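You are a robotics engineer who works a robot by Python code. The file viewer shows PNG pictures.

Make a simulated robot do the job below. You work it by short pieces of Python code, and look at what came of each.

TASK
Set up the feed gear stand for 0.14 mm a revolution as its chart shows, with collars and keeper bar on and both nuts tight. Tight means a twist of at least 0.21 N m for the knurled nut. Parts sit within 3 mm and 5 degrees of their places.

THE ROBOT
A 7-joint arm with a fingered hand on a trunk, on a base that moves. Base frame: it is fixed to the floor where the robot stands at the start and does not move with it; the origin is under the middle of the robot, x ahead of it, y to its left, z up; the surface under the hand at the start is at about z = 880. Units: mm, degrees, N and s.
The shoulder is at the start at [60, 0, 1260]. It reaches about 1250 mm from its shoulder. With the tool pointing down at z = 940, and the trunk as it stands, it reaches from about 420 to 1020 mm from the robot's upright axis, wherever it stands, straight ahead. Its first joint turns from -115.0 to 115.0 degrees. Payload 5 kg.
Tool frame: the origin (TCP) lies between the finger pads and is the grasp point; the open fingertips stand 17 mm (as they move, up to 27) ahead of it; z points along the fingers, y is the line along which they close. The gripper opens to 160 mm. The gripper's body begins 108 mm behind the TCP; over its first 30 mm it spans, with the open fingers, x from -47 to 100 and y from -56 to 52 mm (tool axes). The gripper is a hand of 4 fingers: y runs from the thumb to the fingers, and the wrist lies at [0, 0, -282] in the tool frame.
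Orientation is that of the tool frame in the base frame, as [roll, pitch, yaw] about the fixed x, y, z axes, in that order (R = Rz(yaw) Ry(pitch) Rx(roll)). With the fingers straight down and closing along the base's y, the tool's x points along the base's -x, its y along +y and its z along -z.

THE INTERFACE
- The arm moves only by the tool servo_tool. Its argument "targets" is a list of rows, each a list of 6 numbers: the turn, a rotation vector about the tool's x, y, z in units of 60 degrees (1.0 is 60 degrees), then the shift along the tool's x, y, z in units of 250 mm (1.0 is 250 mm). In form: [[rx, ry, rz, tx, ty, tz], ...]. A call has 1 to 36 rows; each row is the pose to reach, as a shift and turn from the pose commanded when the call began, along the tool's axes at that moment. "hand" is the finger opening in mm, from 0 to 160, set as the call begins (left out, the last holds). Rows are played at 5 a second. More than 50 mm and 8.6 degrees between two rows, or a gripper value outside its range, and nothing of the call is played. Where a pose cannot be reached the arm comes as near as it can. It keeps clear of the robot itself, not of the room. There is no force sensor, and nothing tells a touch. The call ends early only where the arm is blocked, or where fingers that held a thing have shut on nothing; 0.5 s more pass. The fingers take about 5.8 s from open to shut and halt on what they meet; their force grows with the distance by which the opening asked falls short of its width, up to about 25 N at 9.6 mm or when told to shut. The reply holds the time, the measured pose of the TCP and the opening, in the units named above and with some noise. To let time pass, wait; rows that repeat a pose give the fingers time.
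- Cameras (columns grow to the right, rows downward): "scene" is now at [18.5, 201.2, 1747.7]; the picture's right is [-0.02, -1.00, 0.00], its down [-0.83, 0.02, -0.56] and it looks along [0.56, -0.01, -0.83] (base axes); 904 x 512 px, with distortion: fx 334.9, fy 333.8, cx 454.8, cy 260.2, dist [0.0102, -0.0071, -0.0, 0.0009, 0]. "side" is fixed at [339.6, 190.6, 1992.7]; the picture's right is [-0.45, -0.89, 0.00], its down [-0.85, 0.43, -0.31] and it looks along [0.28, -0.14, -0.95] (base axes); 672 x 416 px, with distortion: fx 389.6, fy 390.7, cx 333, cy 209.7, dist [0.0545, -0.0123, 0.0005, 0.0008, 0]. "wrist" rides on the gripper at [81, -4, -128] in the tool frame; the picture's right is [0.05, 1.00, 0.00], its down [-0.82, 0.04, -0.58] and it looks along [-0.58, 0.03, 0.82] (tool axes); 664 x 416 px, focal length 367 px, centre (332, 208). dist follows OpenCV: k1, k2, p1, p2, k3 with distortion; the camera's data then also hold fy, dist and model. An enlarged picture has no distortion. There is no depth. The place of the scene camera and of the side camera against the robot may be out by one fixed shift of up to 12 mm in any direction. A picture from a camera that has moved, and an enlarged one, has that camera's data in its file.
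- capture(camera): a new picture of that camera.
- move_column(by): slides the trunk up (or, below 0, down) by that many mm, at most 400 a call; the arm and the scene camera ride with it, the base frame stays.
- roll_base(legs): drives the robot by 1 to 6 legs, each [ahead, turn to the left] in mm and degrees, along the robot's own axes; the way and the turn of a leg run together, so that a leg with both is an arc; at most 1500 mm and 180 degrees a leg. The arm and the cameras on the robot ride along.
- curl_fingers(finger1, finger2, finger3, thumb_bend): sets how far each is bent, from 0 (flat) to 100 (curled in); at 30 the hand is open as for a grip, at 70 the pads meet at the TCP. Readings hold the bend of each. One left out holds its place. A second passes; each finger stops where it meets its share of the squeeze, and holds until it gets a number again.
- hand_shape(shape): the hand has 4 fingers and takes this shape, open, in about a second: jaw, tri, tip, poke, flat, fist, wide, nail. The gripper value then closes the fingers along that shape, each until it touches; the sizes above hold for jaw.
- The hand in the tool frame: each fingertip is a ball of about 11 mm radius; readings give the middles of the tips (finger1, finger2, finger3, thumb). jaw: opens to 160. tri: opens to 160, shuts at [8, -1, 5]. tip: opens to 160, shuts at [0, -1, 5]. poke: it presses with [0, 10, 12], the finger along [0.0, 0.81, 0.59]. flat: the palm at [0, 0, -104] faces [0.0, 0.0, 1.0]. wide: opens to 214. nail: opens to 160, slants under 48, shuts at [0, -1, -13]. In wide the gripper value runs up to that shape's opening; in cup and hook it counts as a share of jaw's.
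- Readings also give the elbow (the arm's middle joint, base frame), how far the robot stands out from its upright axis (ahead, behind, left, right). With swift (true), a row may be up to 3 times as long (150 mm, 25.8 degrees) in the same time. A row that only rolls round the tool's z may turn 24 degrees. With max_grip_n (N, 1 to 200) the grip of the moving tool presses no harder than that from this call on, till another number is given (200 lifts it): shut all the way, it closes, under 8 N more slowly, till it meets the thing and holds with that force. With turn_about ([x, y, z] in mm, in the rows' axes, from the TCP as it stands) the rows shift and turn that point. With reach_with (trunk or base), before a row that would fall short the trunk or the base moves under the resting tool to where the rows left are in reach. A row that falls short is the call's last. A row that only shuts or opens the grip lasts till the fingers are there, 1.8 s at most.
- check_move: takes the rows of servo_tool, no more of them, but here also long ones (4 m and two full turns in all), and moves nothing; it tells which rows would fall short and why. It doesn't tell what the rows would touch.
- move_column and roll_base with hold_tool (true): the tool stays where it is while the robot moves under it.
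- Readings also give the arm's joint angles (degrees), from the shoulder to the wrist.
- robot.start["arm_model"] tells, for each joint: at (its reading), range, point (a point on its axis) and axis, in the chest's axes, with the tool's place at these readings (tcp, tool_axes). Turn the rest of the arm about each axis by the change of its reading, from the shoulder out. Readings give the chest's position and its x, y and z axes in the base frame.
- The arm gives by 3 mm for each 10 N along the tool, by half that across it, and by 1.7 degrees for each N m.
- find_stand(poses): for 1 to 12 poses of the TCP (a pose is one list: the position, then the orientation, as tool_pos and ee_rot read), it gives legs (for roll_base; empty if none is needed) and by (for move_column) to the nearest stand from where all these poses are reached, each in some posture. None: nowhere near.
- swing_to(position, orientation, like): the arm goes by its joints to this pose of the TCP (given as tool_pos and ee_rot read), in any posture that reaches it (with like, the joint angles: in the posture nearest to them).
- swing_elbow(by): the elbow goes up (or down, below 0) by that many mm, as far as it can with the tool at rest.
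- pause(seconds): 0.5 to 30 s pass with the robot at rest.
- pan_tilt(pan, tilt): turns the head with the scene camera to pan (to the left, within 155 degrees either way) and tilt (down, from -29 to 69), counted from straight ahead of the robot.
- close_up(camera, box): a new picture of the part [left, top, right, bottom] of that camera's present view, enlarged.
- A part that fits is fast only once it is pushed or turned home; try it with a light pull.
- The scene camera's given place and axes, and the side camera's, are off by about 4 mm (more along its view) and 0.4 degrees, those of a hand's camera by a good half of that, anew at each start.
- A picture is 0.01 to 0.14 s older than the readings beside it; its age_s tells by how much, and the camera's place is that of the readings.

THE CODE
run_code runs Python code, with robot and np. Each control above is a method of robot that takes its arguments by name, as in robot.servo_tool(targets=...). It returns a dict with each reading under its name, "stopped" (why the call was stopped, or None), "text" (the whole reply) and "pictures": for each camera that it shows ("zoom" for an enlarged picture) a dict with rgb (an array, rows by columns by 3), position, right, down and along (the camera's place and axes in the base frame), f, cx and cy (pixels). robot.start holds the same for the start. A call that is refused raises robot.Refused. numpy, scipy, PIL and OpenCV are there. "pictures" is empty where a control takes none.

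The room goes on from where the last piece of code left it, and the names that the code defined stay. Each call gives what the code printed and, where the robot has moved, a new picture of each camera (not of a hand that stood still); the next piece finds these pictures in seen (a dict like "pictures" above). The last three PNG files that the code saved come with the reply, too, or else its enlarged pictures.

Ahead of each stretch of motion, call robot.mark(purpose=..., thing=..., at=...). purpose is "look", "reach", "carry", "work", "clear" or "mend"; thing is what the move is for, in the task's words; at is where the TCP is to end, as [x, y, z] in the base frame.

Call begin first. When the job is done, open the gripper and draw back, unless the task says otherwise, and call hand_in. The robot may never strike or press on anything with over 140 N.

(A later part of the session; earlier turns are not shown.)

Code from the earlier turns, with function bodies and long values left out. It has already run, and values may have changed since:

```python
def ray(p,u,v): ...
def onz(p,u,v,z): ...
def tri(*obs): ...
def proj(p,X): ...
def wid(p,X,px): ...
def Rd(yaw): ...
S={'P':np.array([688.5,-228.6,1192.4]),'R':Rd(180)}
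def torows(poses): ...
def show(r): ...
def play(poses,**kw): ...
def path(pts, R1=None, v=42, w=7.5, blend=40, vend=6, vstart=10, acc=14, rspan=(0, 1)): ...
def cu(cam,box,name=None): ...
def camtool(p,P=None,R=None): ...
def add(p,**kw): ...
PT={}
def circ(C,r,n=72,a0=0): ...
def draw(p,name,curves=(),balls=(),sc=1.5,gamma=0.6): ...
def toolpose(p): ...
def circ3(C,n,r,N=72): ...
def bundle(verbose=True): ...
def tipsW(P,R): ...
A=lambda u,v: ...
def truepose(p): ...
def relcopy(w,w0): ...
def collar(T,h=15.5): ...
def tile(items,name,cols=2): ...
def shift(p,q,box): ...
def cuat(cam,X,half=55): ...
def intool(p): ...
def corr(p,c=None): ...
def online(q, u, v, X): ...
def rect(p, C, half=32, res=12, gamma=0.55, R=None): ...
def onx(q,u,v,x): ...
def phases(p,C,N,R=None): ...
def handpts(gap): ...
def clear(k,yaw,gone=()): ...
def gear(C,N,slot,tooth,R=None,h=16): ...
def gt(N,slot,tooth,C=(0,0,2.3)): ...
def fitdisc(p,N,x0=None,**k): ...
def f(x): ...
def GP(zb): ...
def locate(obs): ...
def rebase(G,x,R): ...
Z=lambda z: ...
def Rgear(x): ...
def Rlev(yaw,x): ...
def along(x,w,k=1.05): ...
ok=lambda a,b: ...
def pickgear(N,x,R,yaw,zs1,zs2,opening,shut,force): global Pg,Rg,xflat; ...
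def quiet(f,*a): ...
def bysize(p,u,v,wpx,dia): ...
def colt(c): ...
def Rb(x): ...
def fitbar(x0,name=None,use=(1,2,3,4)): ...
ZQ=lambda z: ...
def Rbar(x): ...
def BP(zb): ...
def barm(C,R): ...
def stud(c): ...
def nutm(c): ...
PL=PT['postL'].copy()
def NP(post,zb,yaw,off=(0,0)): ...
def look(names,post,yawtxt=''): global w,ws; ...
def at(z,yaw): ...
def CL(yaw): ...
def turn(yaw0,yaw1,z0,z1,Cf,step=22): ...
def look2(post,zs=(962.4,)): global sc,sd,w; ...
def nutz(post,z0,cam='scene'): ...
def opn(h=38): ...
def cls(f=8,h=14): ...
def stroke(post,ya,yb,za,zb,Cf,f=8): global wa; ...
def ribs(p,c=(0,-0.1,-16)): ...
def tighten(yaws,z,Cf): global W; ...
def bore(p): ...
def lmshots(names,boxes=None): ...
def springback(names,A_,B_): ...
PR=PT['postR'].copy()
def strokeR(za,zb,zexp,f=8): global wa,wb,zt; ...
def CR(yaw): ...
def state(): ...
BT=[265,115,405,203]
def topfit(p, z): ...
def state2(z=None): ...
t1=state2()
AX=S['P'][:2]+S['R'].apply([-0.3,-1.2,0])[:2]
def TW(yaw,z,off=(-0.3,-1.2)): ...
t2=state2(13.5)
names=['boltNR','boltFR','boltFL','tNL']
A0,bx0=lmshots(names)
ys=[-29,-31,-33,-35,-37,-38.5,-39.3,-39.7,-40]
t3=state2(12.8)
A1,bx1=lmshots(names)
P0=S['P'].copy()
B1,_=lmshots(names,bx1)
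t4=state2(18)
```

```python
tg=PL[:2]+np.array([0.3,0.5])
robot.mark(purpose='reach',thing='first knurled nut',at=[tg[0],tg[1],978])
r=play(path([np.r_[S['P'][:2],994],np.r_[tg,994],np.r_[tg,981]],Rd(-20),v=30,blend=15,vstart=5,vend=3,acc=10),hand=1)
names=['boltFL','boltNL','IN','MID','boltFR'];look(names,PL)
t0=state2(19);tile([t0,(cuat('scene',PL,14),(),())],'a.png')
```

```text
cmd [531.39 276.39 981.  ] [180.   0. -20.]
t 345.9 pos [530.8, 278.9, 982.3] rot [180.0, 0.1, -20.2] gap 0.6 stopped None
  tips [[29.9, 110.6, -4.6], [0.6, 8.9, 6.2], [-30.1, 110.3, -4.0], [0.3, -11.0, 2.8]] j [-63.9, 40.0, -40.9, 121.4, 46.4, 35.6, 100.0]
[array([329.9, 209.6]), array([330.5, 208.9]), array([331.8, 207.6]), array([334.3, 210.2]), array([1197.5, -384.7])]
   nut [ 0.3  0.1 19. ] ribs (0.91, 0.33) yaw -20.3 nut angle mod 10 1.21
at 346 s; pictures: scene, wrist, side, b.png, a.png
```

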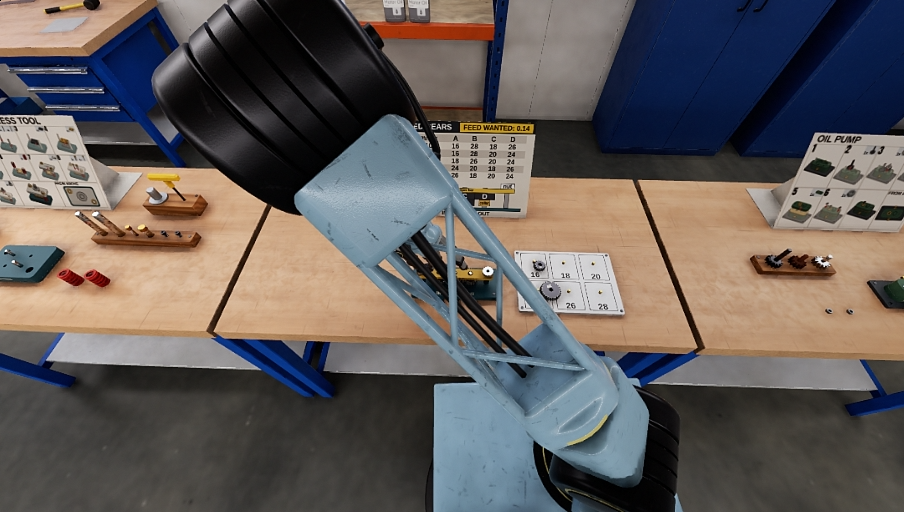

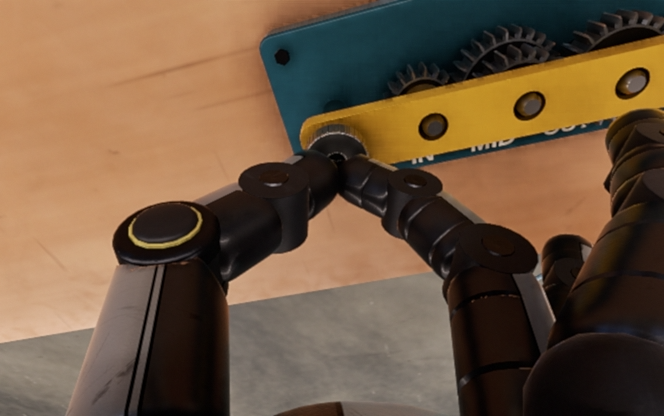

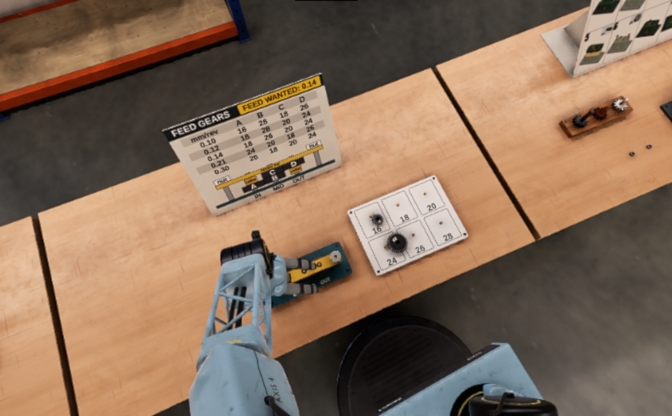

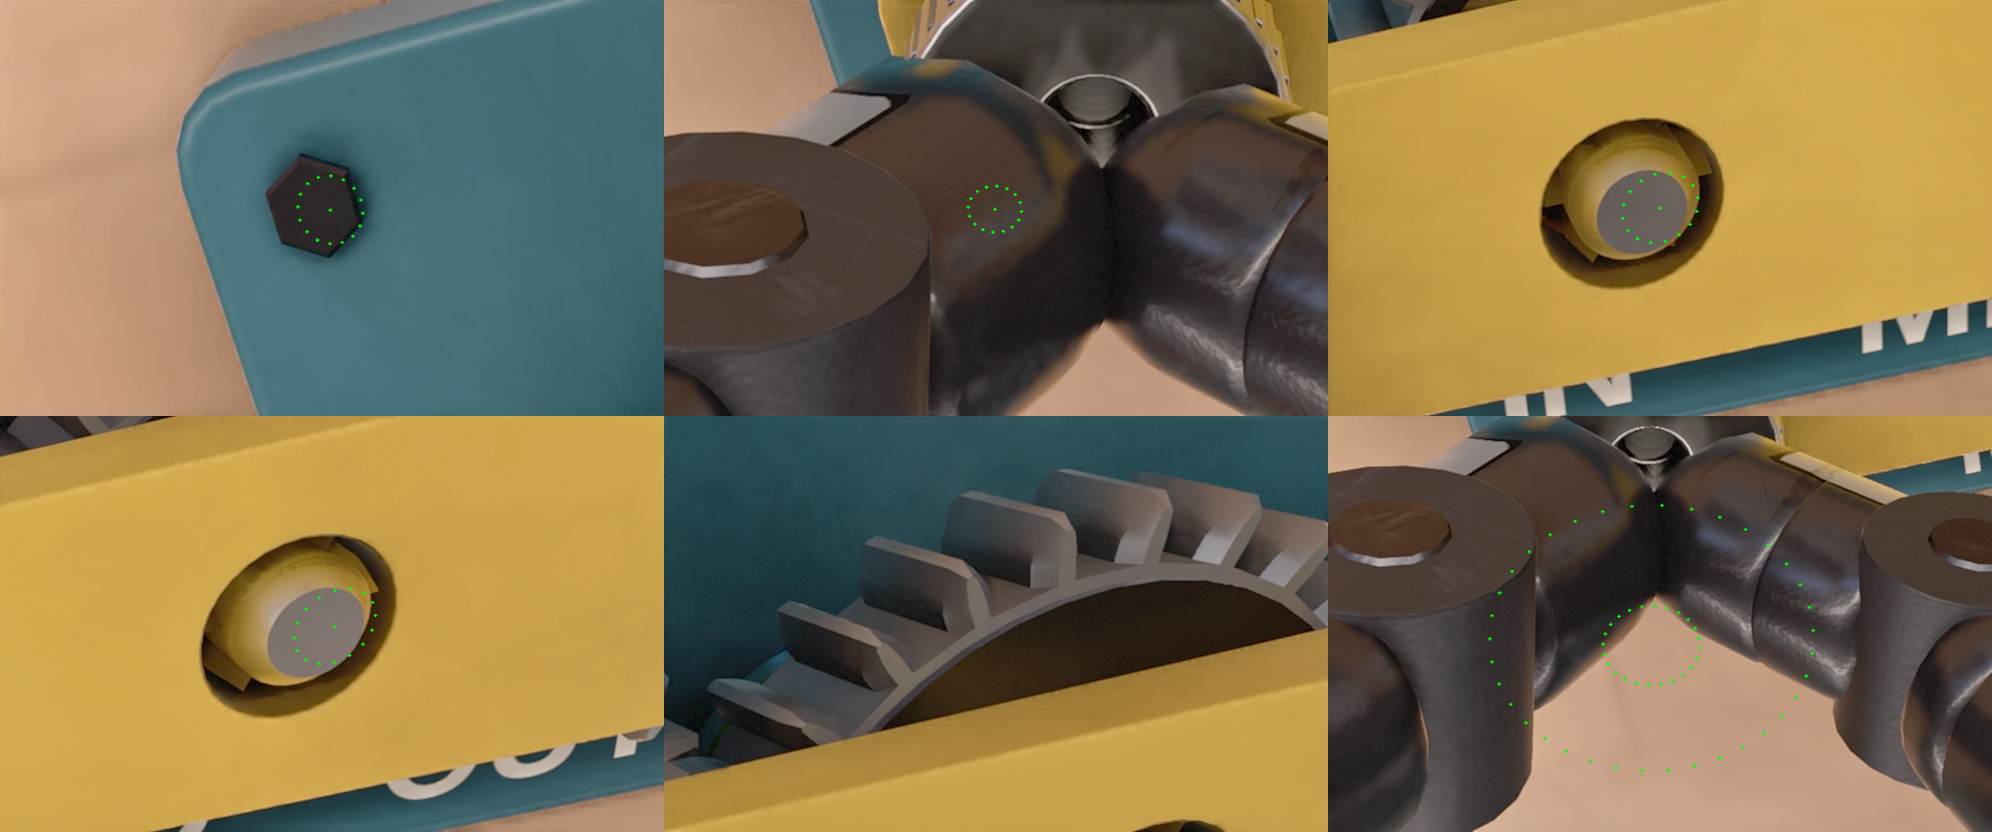

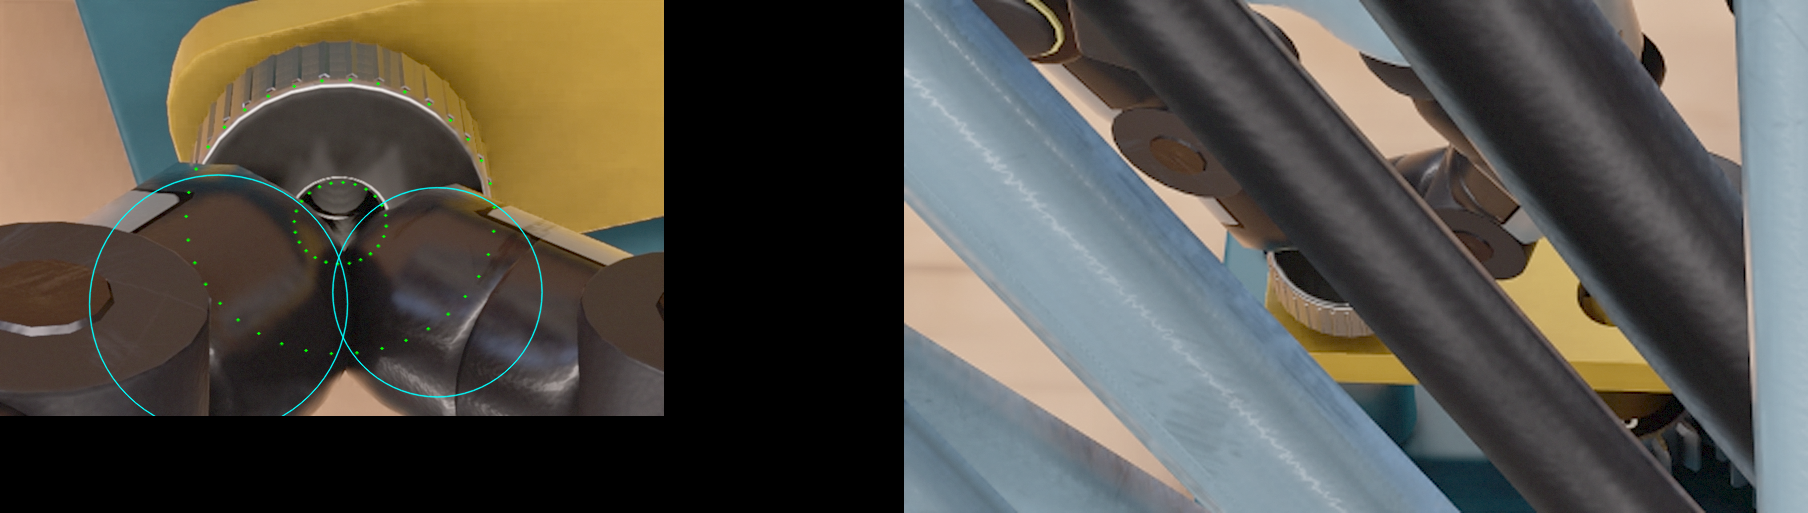

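```python
robot.mark(purpose='work',thing='first knurled nut',at=[531.4,276.4,974])
AX=S['P'][:2].copy()
r=play([TW(-20,z,(0,0)) for z in (979.5,977,973,968,963,960)])
t1=state2(12.8)
c=topfit(cu('wrist',BT),12.8)
if c[1]<2.6 and not r['stopped']:
    r=play([TW(y,959.5,(0,0)) for y in (-21.5,-24,-27,-30,-32.5,-34.3,-35.3,-35.7,-36)])
t2=state2(12.8);tile([t0,t1,t2],'a.png',3)
```

```text
cmd [531.39 276.39 960.  ] [180.   0. -20.]
t 347.6 pos [530.3, 279.8, 977.4] rot [-179.0, 0.0, -20.2] gap 2.0 stopped None
  tips [[29.0, 96.8, 3.8], [0.1, 7.8, 4.1], [-29.8, 96.7, 3.7], [0.6, -9.6, 2.0]] j [-62.7, 40.1, -39.6, 121.3, 47.7, 34.8, 98.8]
   nut [ 1.9  2.6 12.8] ribs (1.8, 0.27) yaw -20.23 nut angle mod 10 2.03
cmd [531.39 276.39 959.5 ] [180.   0. -36.]
t 349.6 pos [530.6, 279.4, 976.8] rot [-178.9, 0.0, -35.4] gap 5.9 stopped None
  tips [[30.2, 96.5, 3.5], [0.3, 6.8, 3.3], [-29.9, 94.2, 3.9], [-0.2, -8.5, 0.7]] j [-65.3, 41.4, -42.7, 121.6, 50.8, 36.0, 111.4]
   nut [ 2.4  1.8 12.8] ribs (-3.53, 0.35) yaw -35.4 nut angle mod 10 1.87
at 350 s; pictures: scene, wrist, side, a.png
```

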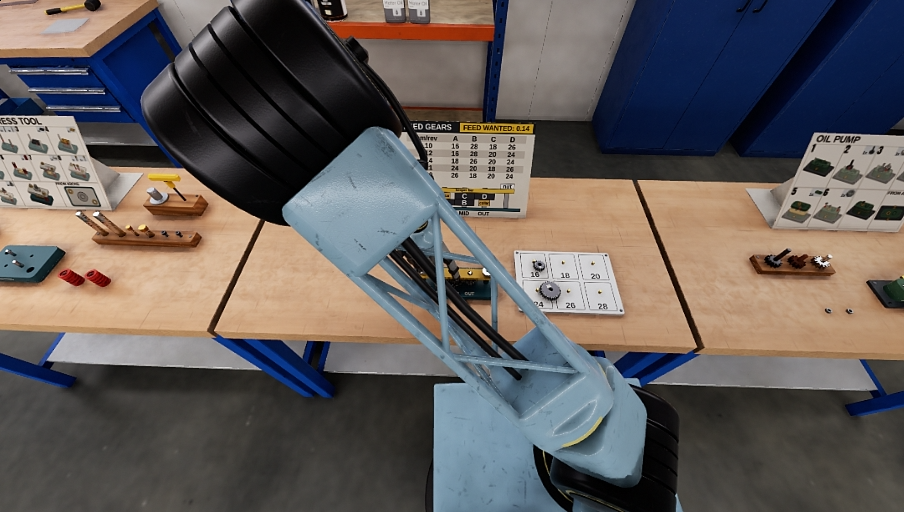

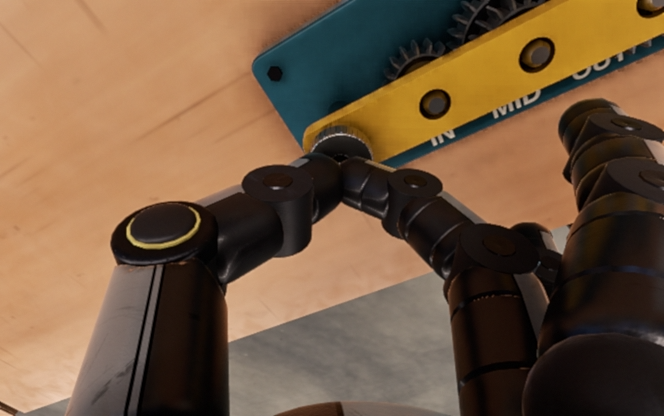

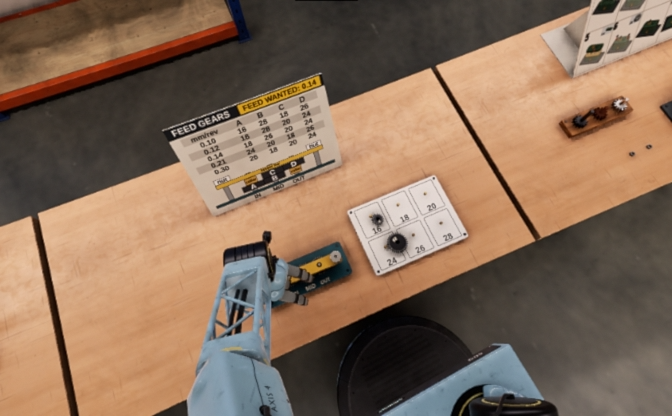

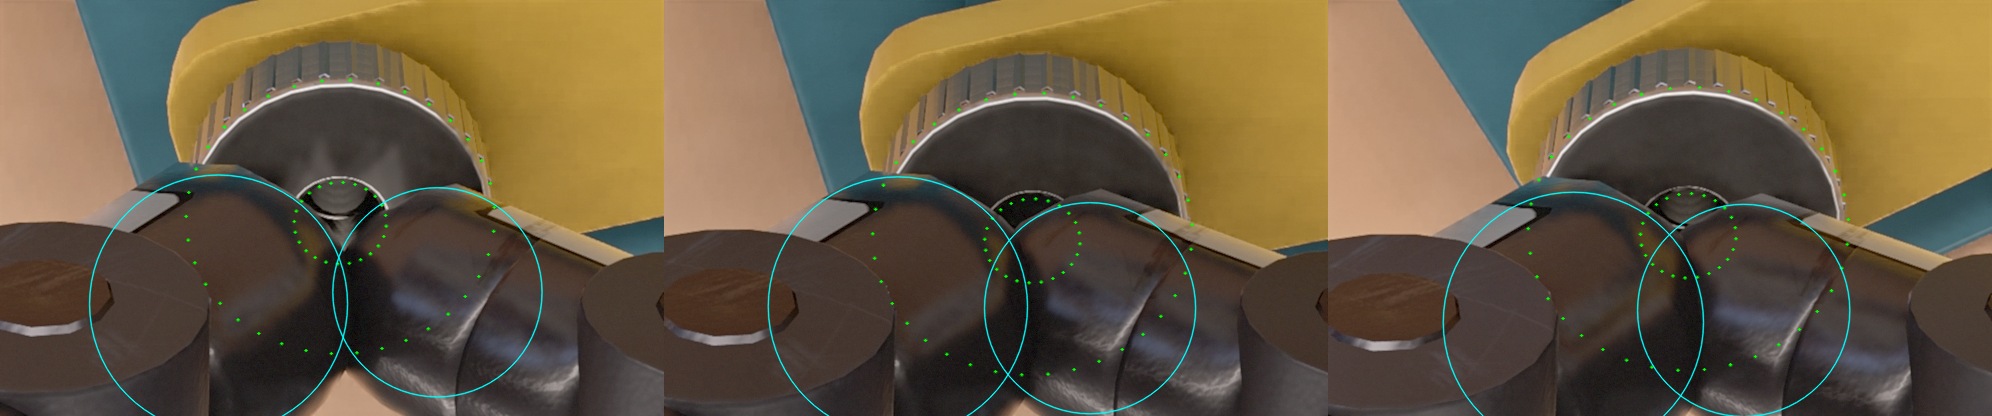

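```python
names=['boltFL','IN','MID']
A1,bx1=lmshots(names)
robot.mark(purpose='clear',thing='first knurled nut',at=[531.4,276.4,981])
r=play([TW(-36,z,(0,0)) for z in (963,968,973,977.5,981)])
B1,_=lmshots(names,bx1)
e=springback(names,A1,B1)
t3=state2(19);tile([t0,t2,t3],'a.png',3)
```

```text
cmd [531.39 276.39 981.  ] [180.   0. -36.]
t 351.0 pos [530.2, 277.0, 982.0] rot [179.9, -0.2, -35.8] gap 1.3 stopped None
  tips [[30.1, 94.9, 5.3], [-0.2, 7.1, 4.9], [-29.9, 94.2, 3.9], [-0.5, -9.0, 2.0]] j [-66.3, 41.3, -44.0, 121.4, 49.2, 37.1, 113.3]
boltFL [-26.5  15.2] 0.99
IN [-56.9   0.2] 0.98
MID [-90.8   4.8] 0.98
tool moved: turn [-0.92 -0.2   0.56] shift [ 2.75  1.61 -5.33] rms 0.1
   nut [-0.4  0.1 19. ] ribs (4.3, 0.38) yaw -35.8 nut angle mod 10 0.1
at 351 s; pictures: scene, wrist, side, a.png
```

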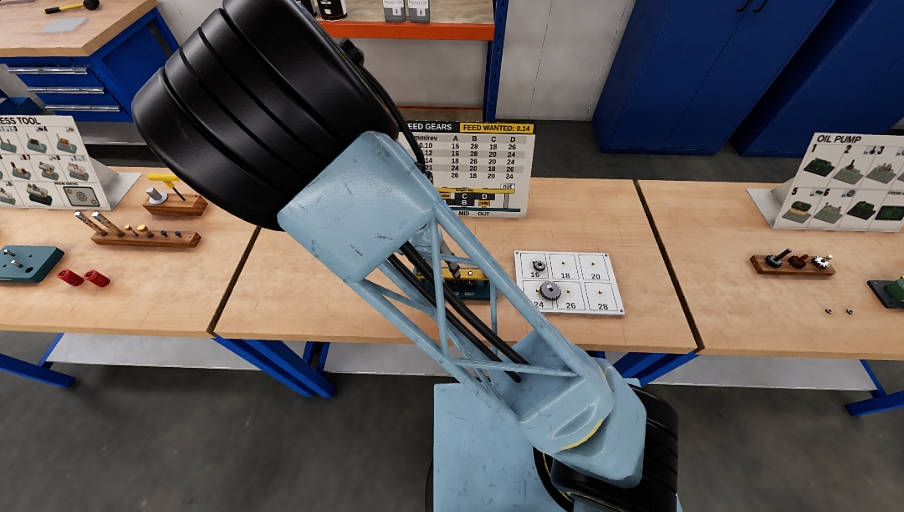

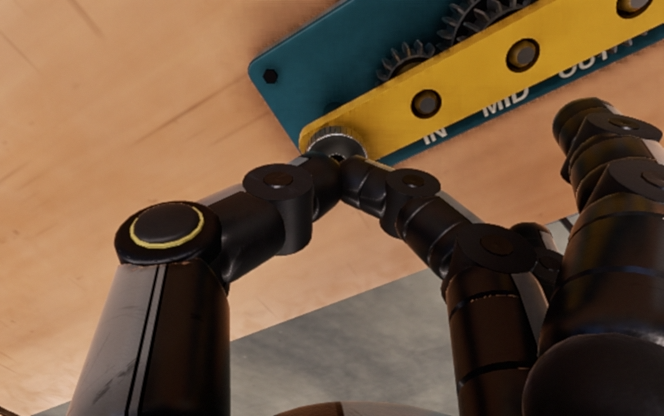

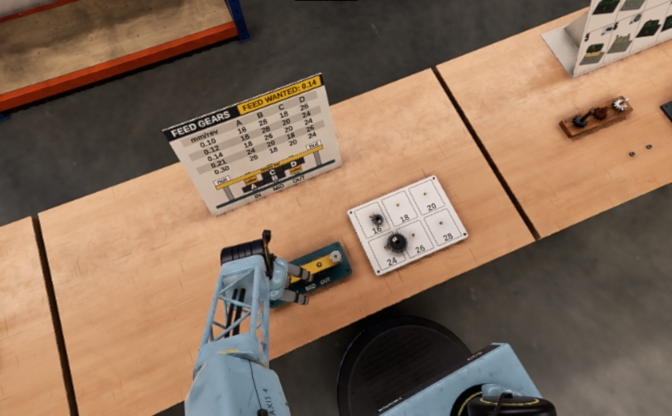

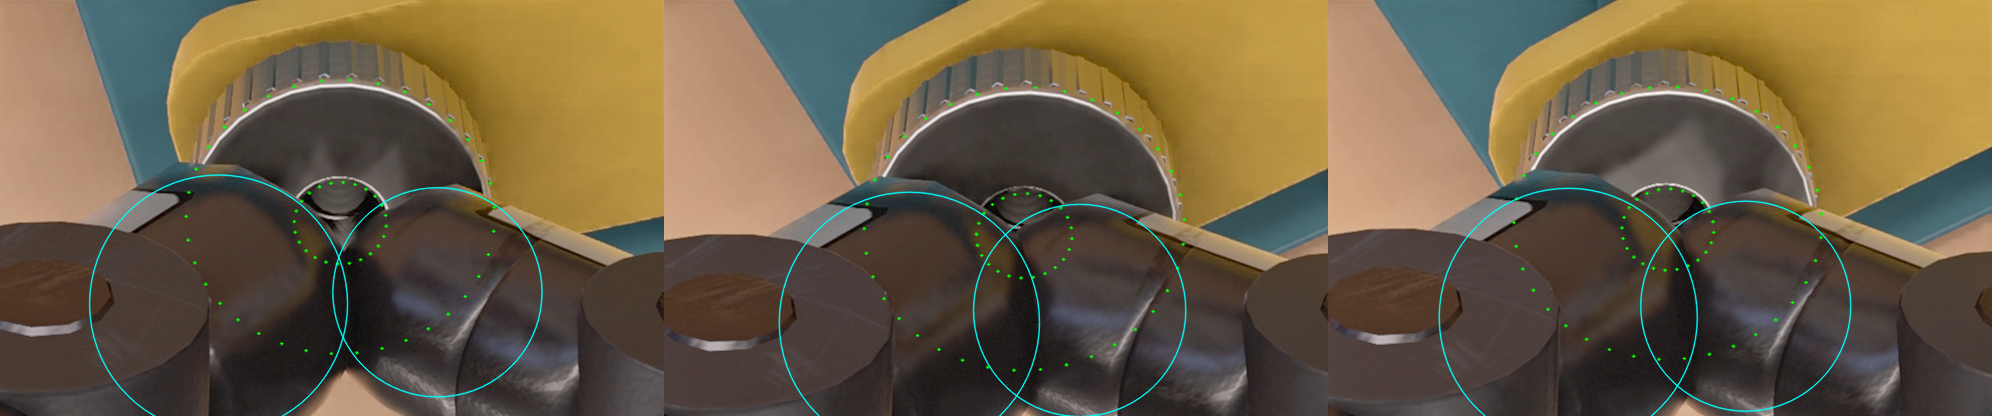

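```python
robot.mark(purpose='work',thing='first knurled nut',at=[531.4,276.4,974])
AX=S['P'][:2]+S['R'].apply([-0.4,0.1,0])[:2];off=(-0.3,-1.5)
r=play([TW(-36,z,off) for z in np.linspace(981,980,6)],hand=4.2)
t0=state2(18.3)
ft=np.array(r['fingertips']);c=topfit(cu('wrist',BT),18.3);print(ft[1,1]-c[1],c[1]-ft[3,1])
if max(ft[1,1]-c[1],c[1]-ft[3,1])<14.8:
    r=play([TW(-36,z,off) for z in (978,975,971,967,963,961)])
t1=state2(13.5);tile([t0,t1],'a.png',3)
```

```text
cmd [530.36 275.15 980.  ] [180.   0. -36.]
t 352.6 pos [529.6, 277.1, 981.5] rot [180.0, -0.2, -35.8] gap 4.4 stopped None
  tips [[30.1, 124.8, -14.5], [-0.2, 13.7, 6.9], [-29.3, 124.9, -14.7], [0.4, -13.8, 3.5]] j [-66.2, 41.3, -43.9, 121.6, 49.3, 36.8, 113.1]
   nut [ 0.2 -1.7 18.3] ribs (4.37, 0.39) yaw -35.82 nut angle mod 10 0.19
15.400000000000015 12.099999999999985
   nut [ 2.3 -1.8 13.5] ribs (4.03, 0.21) yaw -35.82 nut angle mod 10 9.85
at 353 s; pictures: scene, wrist, side, a.png
```

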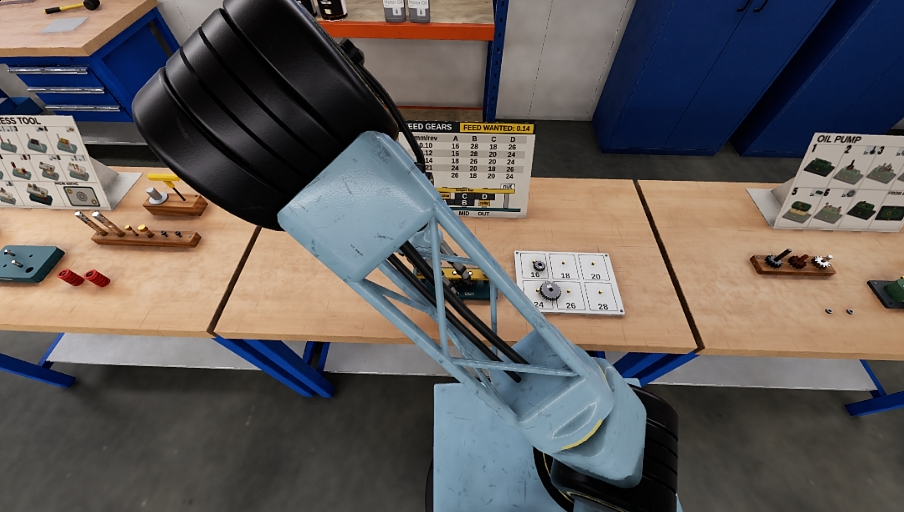

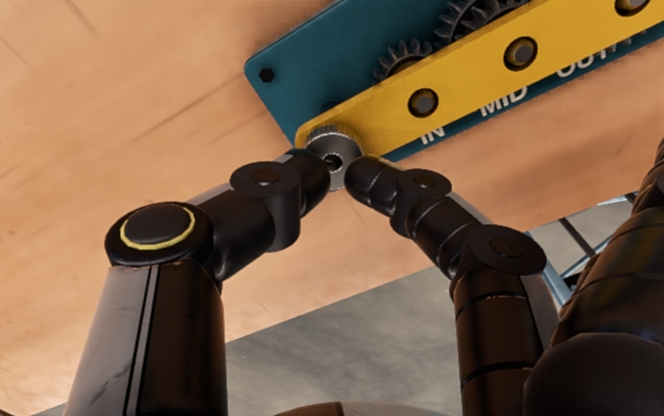

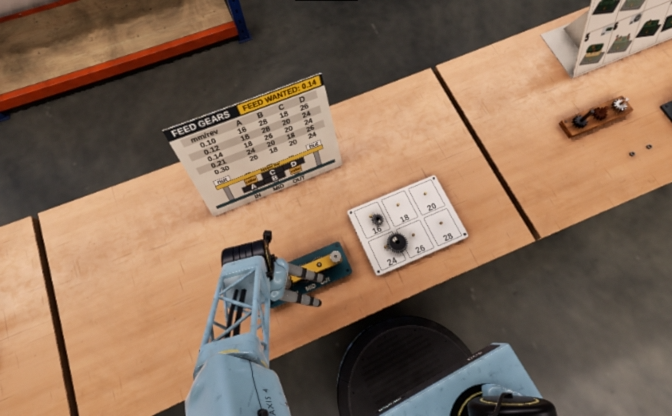

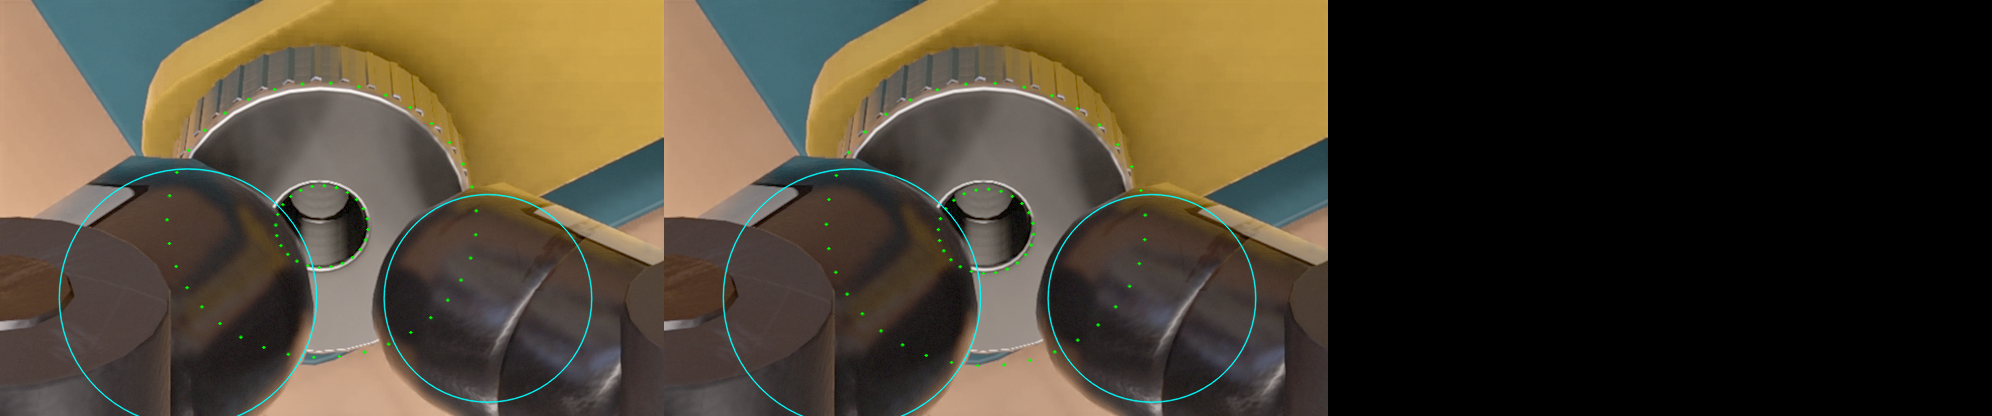

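```python
off=(-0.5,-0.8)
r=play([TW(-36,z,off) for z in (979,977,974,970,966,962)])
t1=state2(14)
c=topfit(cu('wrist',BT),14);ft=np.array(r['fingertips']);print('thumb radius',c[1]-ft[3,1])
if c[1]<2.85 and c[1]-ft[3,1]<14.8 and not r['stopped']:
    r=play([TW(y,max(958.5,962-1.2*(k+1)),off) for k,y in enumerate((-37.5,-40,-43,-46,-49,-51.5,-53.3,-54.3,-54.7,-55))])
t2=state2(13.5);tile([t0,t1,t2],'a.png',3)
```

```text
cmd [530.94 275.6  962.  ] [180.   0. -36.]
t 354.3 pos [531.7, 279.3, 975.4] rot [-179.1, -0.2, -35.6] gap 9.3 stopped None
  tips [[30.1, 107.4, -0.3], [0.9, 6.1, 1.9], [-30.1, 113.0, -4.9], [-0.1, -11.8, 2.2]] j [-65.2, 41.6, -42.6, 121.5, 50.6, 35.7, 111.9]
   nut [-0.5  2.2 14. ] ribs (-4.49, 0.45) yaw -35.64 nut angle mod 10 1.15
thumb radius 13.999999999999972
cmd [530.64 275.67 958.5 ] [180.   0. -55.]
t 356.5 pos [531.6, 279.1, 975.0] rot [-178.7, 0.0, -54.2] gap 9.5 stopped None
  tips [[29.9, 107.6, -1.8], [0.2, 6.5, 2.1], [-30.5, 100.5, 2.3], [-0.1, -11.8, 2.2]] j [-68.1, 43.4, -46.5, 121.7, 55.2, 37.8, 126.8]
   nut [ 0.8  2.4 13.5] ribs (-0.1, 0.36) yaw -54.15 nut angle mod 10 4.05
at 357 s; pictures: scene, wrist, side, a.png
```

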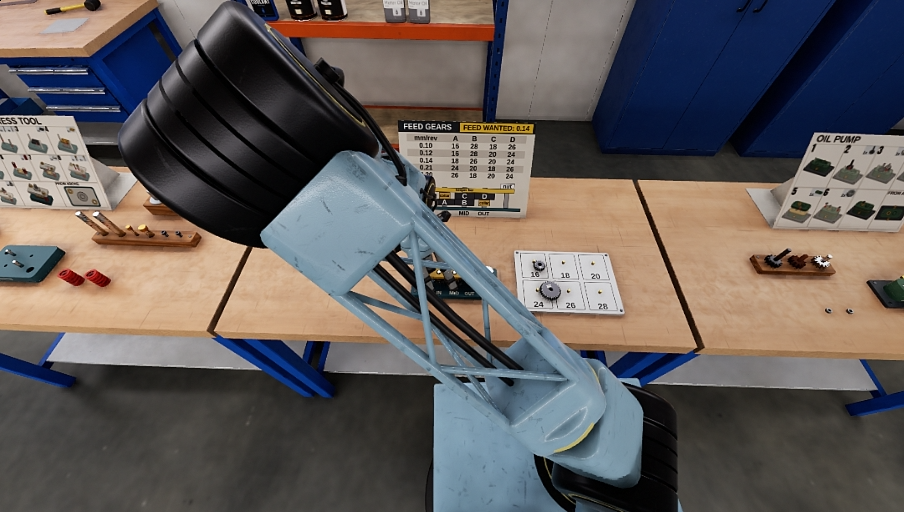

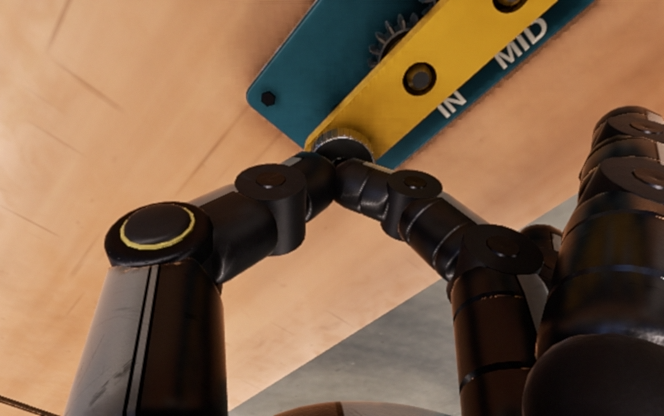

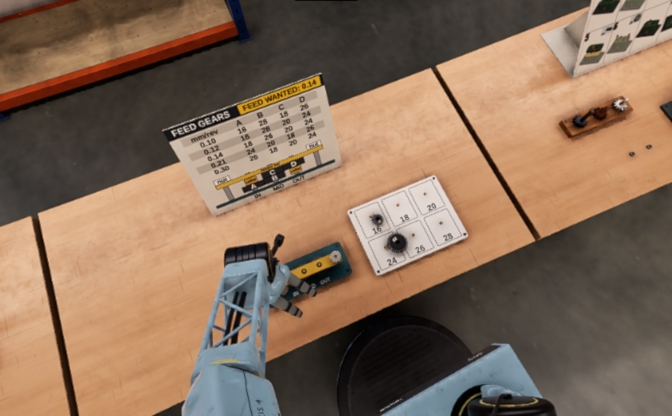

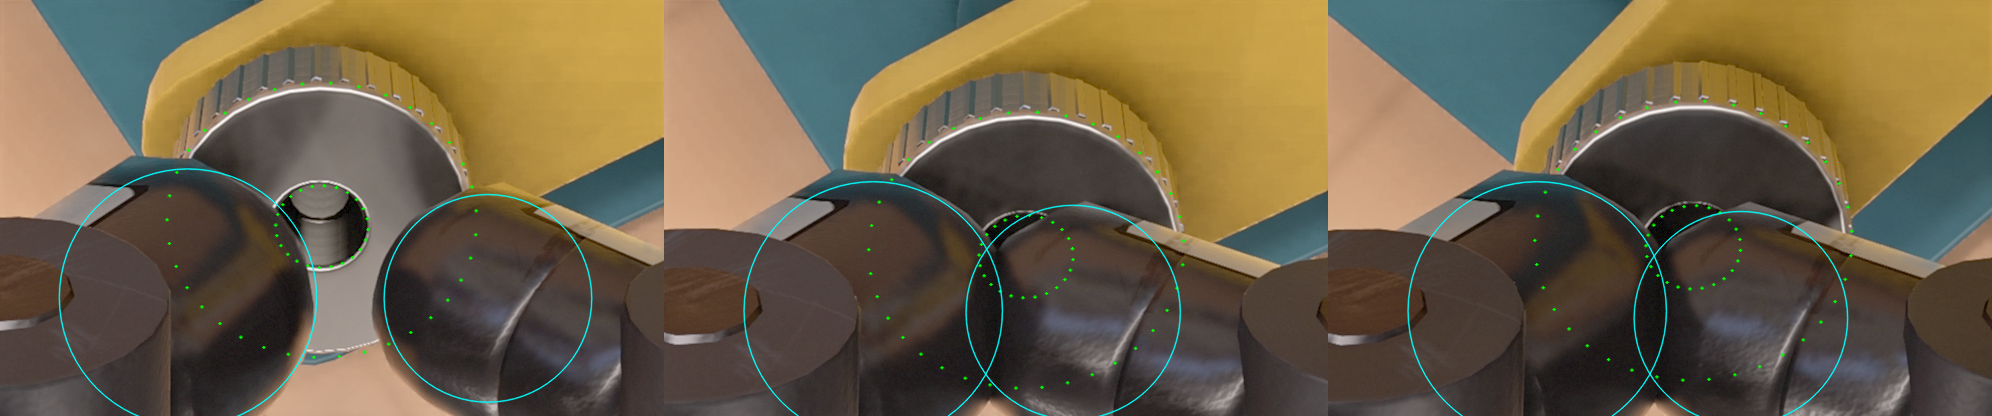

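```python
TT=[t2];y=-55
for k in range(4):
    r=play([TW(y-d,958.5,off) for d in (1.5,3.8,5.7,6.6,7)]);y-=7
    TT.append(state2(13.5));c=topfit(cu('wrist',BT),13.5)
    if r['stopped'] or c[0]>1.7 or c[1]>2.85: break
tile(TT,'a.png',3)
```

```text
cmd [530.53 275.72 958.5 ] [180.   0. -62.]
t 357.7 pos [531.5, 280.1, 973.6] rot [-178.8, 0.3, -61.2] gap 9.6 stopped None
  tips [[29.9, 107.6, -1.8], [0.5, 5.7, 1.8], [-30.5, 100.5, 2.3], [0.0, -12.2, 1.3]] j [-69.2, 44.2, -47.9, 121.6, 56.4, 38.8, 133.2]
   nut [ 2.4  2.6 13.5] ribs (2.4, 0.42) yaw -61.21 nut angle mod 10 3.61
at 358 s; pictures: scene, wrist, side, a.png
```

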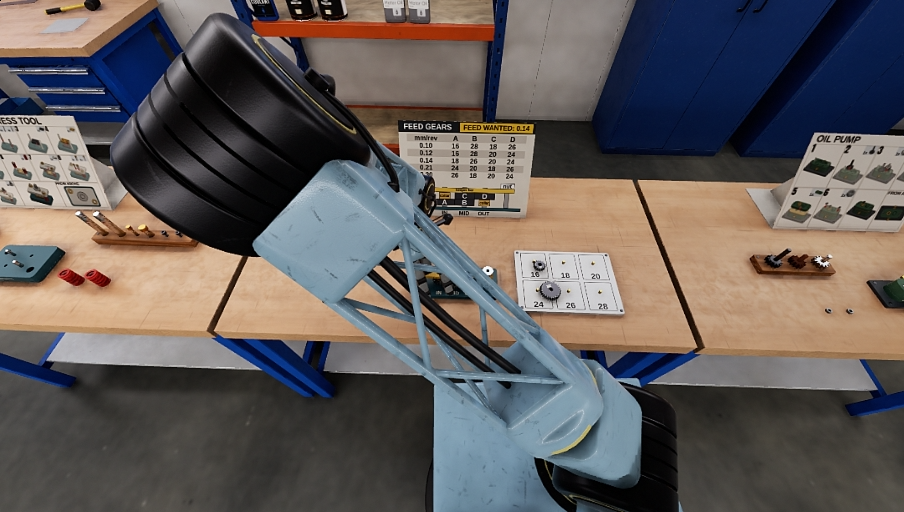

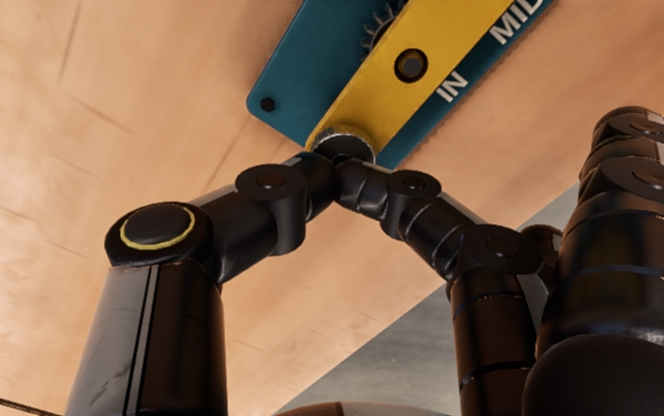

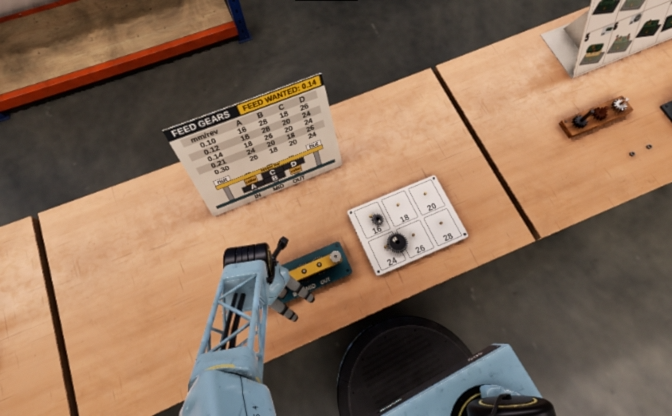

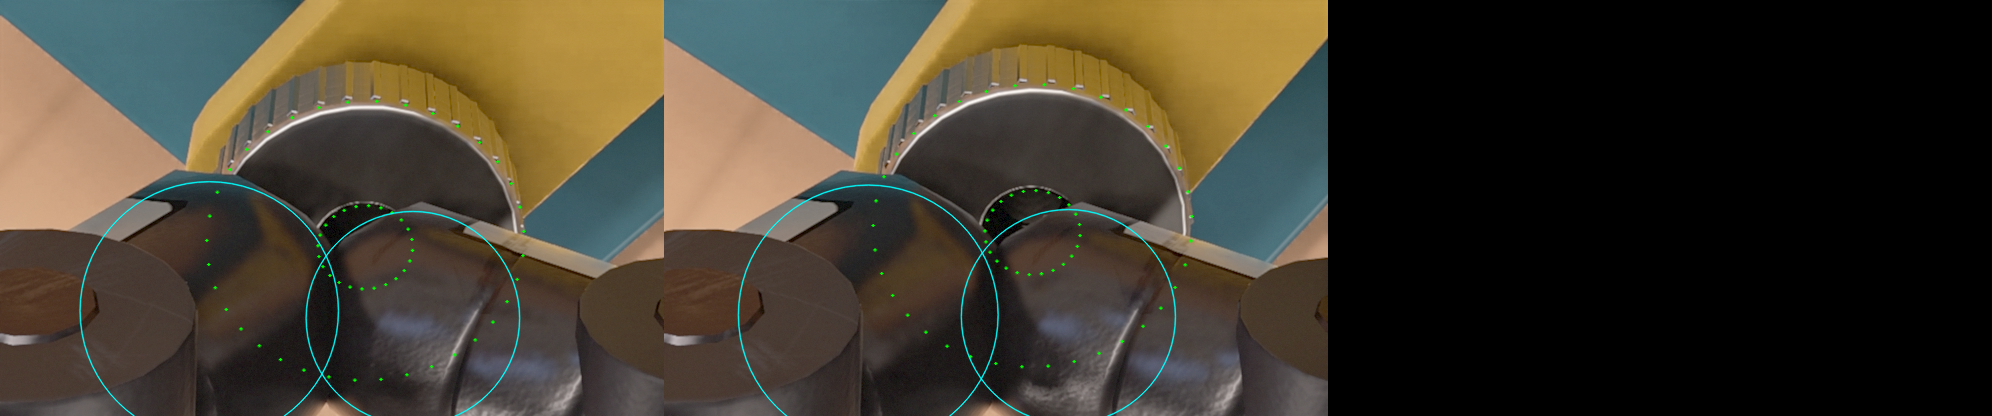

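```python
names=['boltFL','IN'];A1,bx1=lmshots(names)
robot.mark(purpose='clear',thing='first knurled nut',at=[540,450,1120])
r=play([TW(-62,z,off) for z in (962,967,973,979,985)])
t3=state2(23.3)
ps=path([np.r_[S['P'][:2],1060],[540,450,1120]],Rd(10),v=22,blend=50,rspan=(0.1,1));print(len(ps))
r=play(ps,hand=80)
zl=nutz(PL,961.4);zr=nutz(PR,961.4)
tile([(cuat('scene',PT['MID']-[0,0,15],50),(),()),(cuat('side',PT['MID']-[0,0,15],58),(),())],'a.png')
a=cu('scene',[385,112,555,222]);b=cu('side',[150,65,370,220])
tile([(a,(),()),(b,(),())],'b.png')
```

```text
cmd [530.53 275.72 985.  ] [180.   0. -62.]
t 359.2 pos [530.0, 275.0, 985.6] rot [179.9, -0.1, -61.8] gap 4.5 stopped None
  tips [[28.8, 123.3, -14.6], [0.0, 12.3, 6.0], [-29.5, 124.6, -15.0], [0.2, -14.9, 3.9]] j [-70.3, 43.6, -49.7, 121.5, 53.8, 40.6, 135.6]
   nut [-2.  -1.6 23.3] ribs (0.46, 0.38) yaw -61.83 nut angle mod 10 2.29
13
cmd [ 540.  450. 1120.] [180.   0.  10.]
t 362.1 pos [540.5, 451.0, 1120.9] rot [179.6, -0.1, 10.1] gap 78.9 stopped None
  tips [[30.0, 124.6, -14.6], [-0.6, 49.3, 6.5], [-29.5, 124.6, -15.0], [0.2, -52.2, 4.3]] j [-74.6, 36.2, -42.7, 101.6, 29.1, 54.0, 99.6]
code102:10: RuntimeWarning: Mean of empty slice.
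  d=binary_fill_holes(m&(g<hi*0.55));cu_,cv_=xx[d].mean(),yy[d].mean()
numpy/_core/_methods.py:144: RuntimeWarning: invalid value encountered in scalar divide
  ret = ret.dtype.type(ret / rcount)
nut top z, side, r [[955.  nan   0.]
 [955.  nan   0.]]
nut top z, side, r [[955.  nan   0.]
 [955.  nan   0.]]
at 362 s; pictures: scene, wrist, side, a.png, b.png
```

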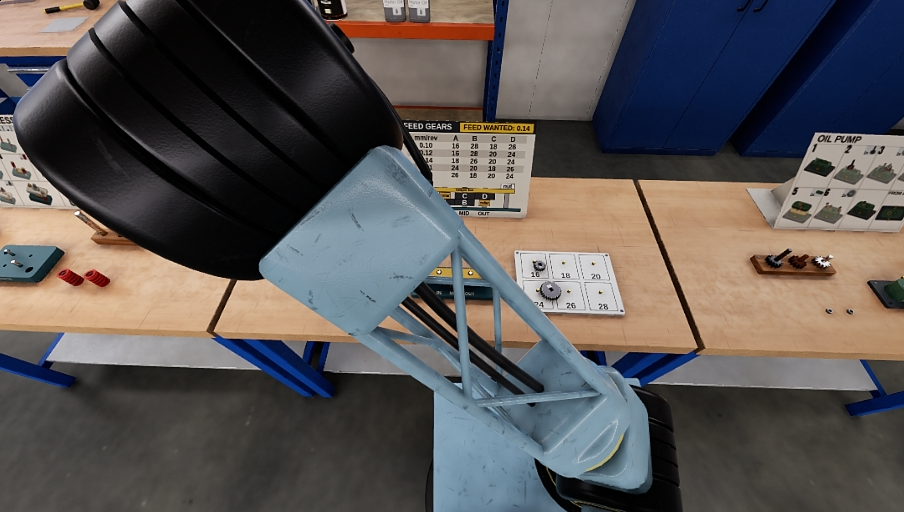

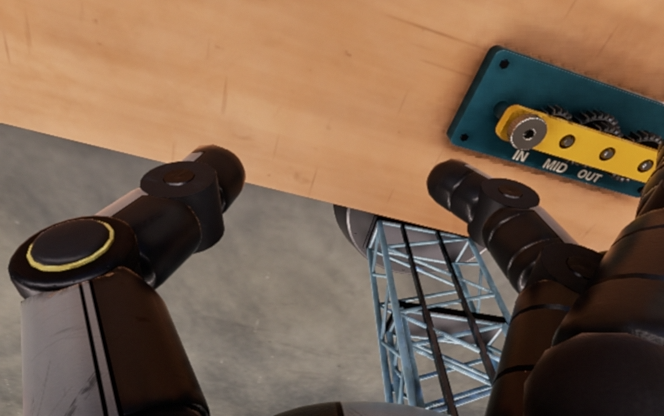

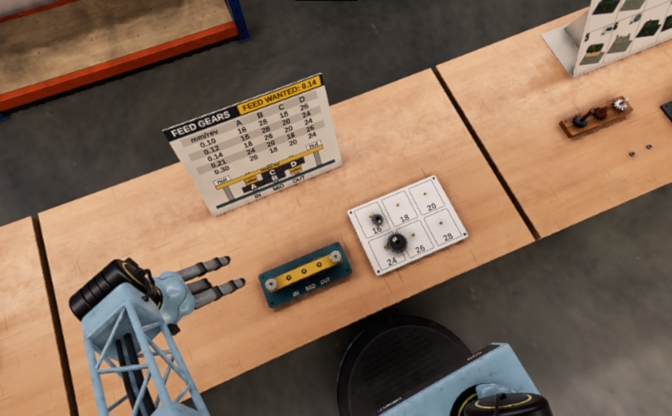

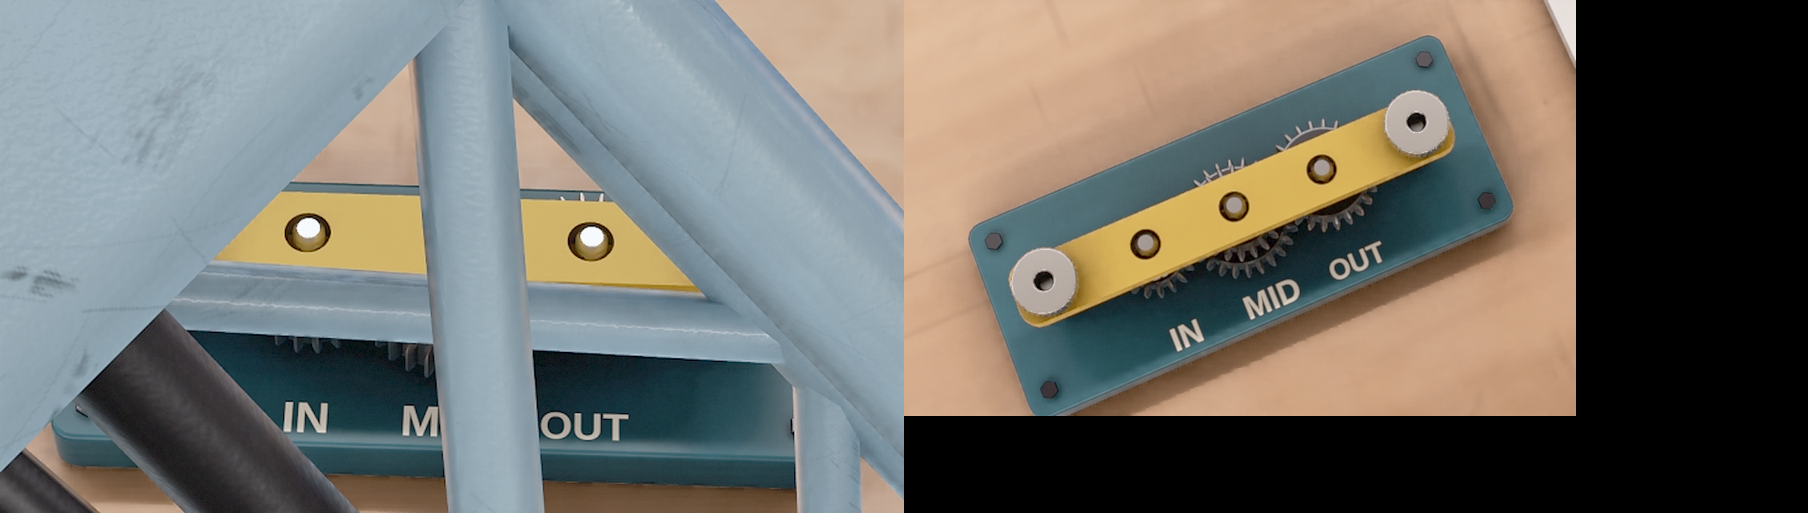

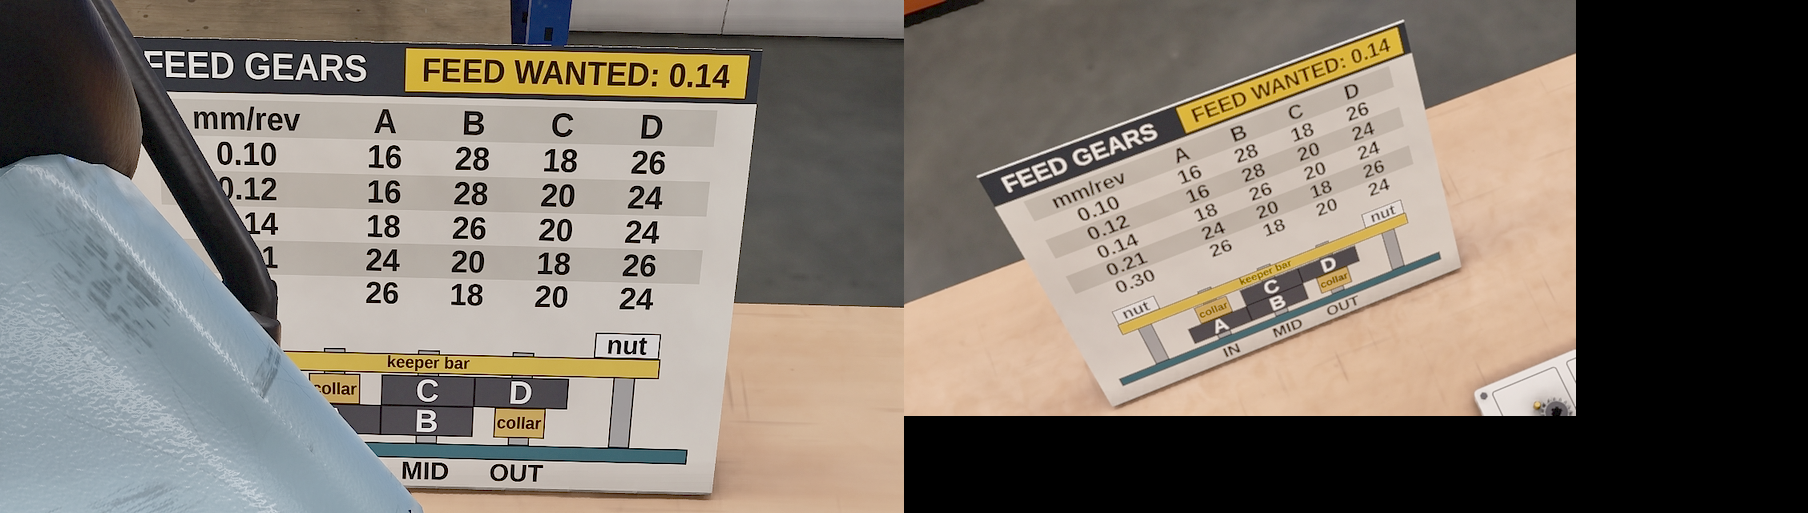

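```python
it=[(cuat('side',np.r_[p_[:2],958],14),[circ(np.r_[p_[:2],961.4],4.7,24),circ(np.r_[p_[:2],961.4],14.5,36)],()) for p_ in(PL,PR)]
it+=[(cu('wrist',[450,45,664,205]),(),()),(cuat('side',(PT['g16']+PT['g28'])/2,50),[circ(PT[n],5,16) for n in('g16','g28')],())]
tile(it,'a.png')
```

```text
at 362 s; pictures: a.png
```

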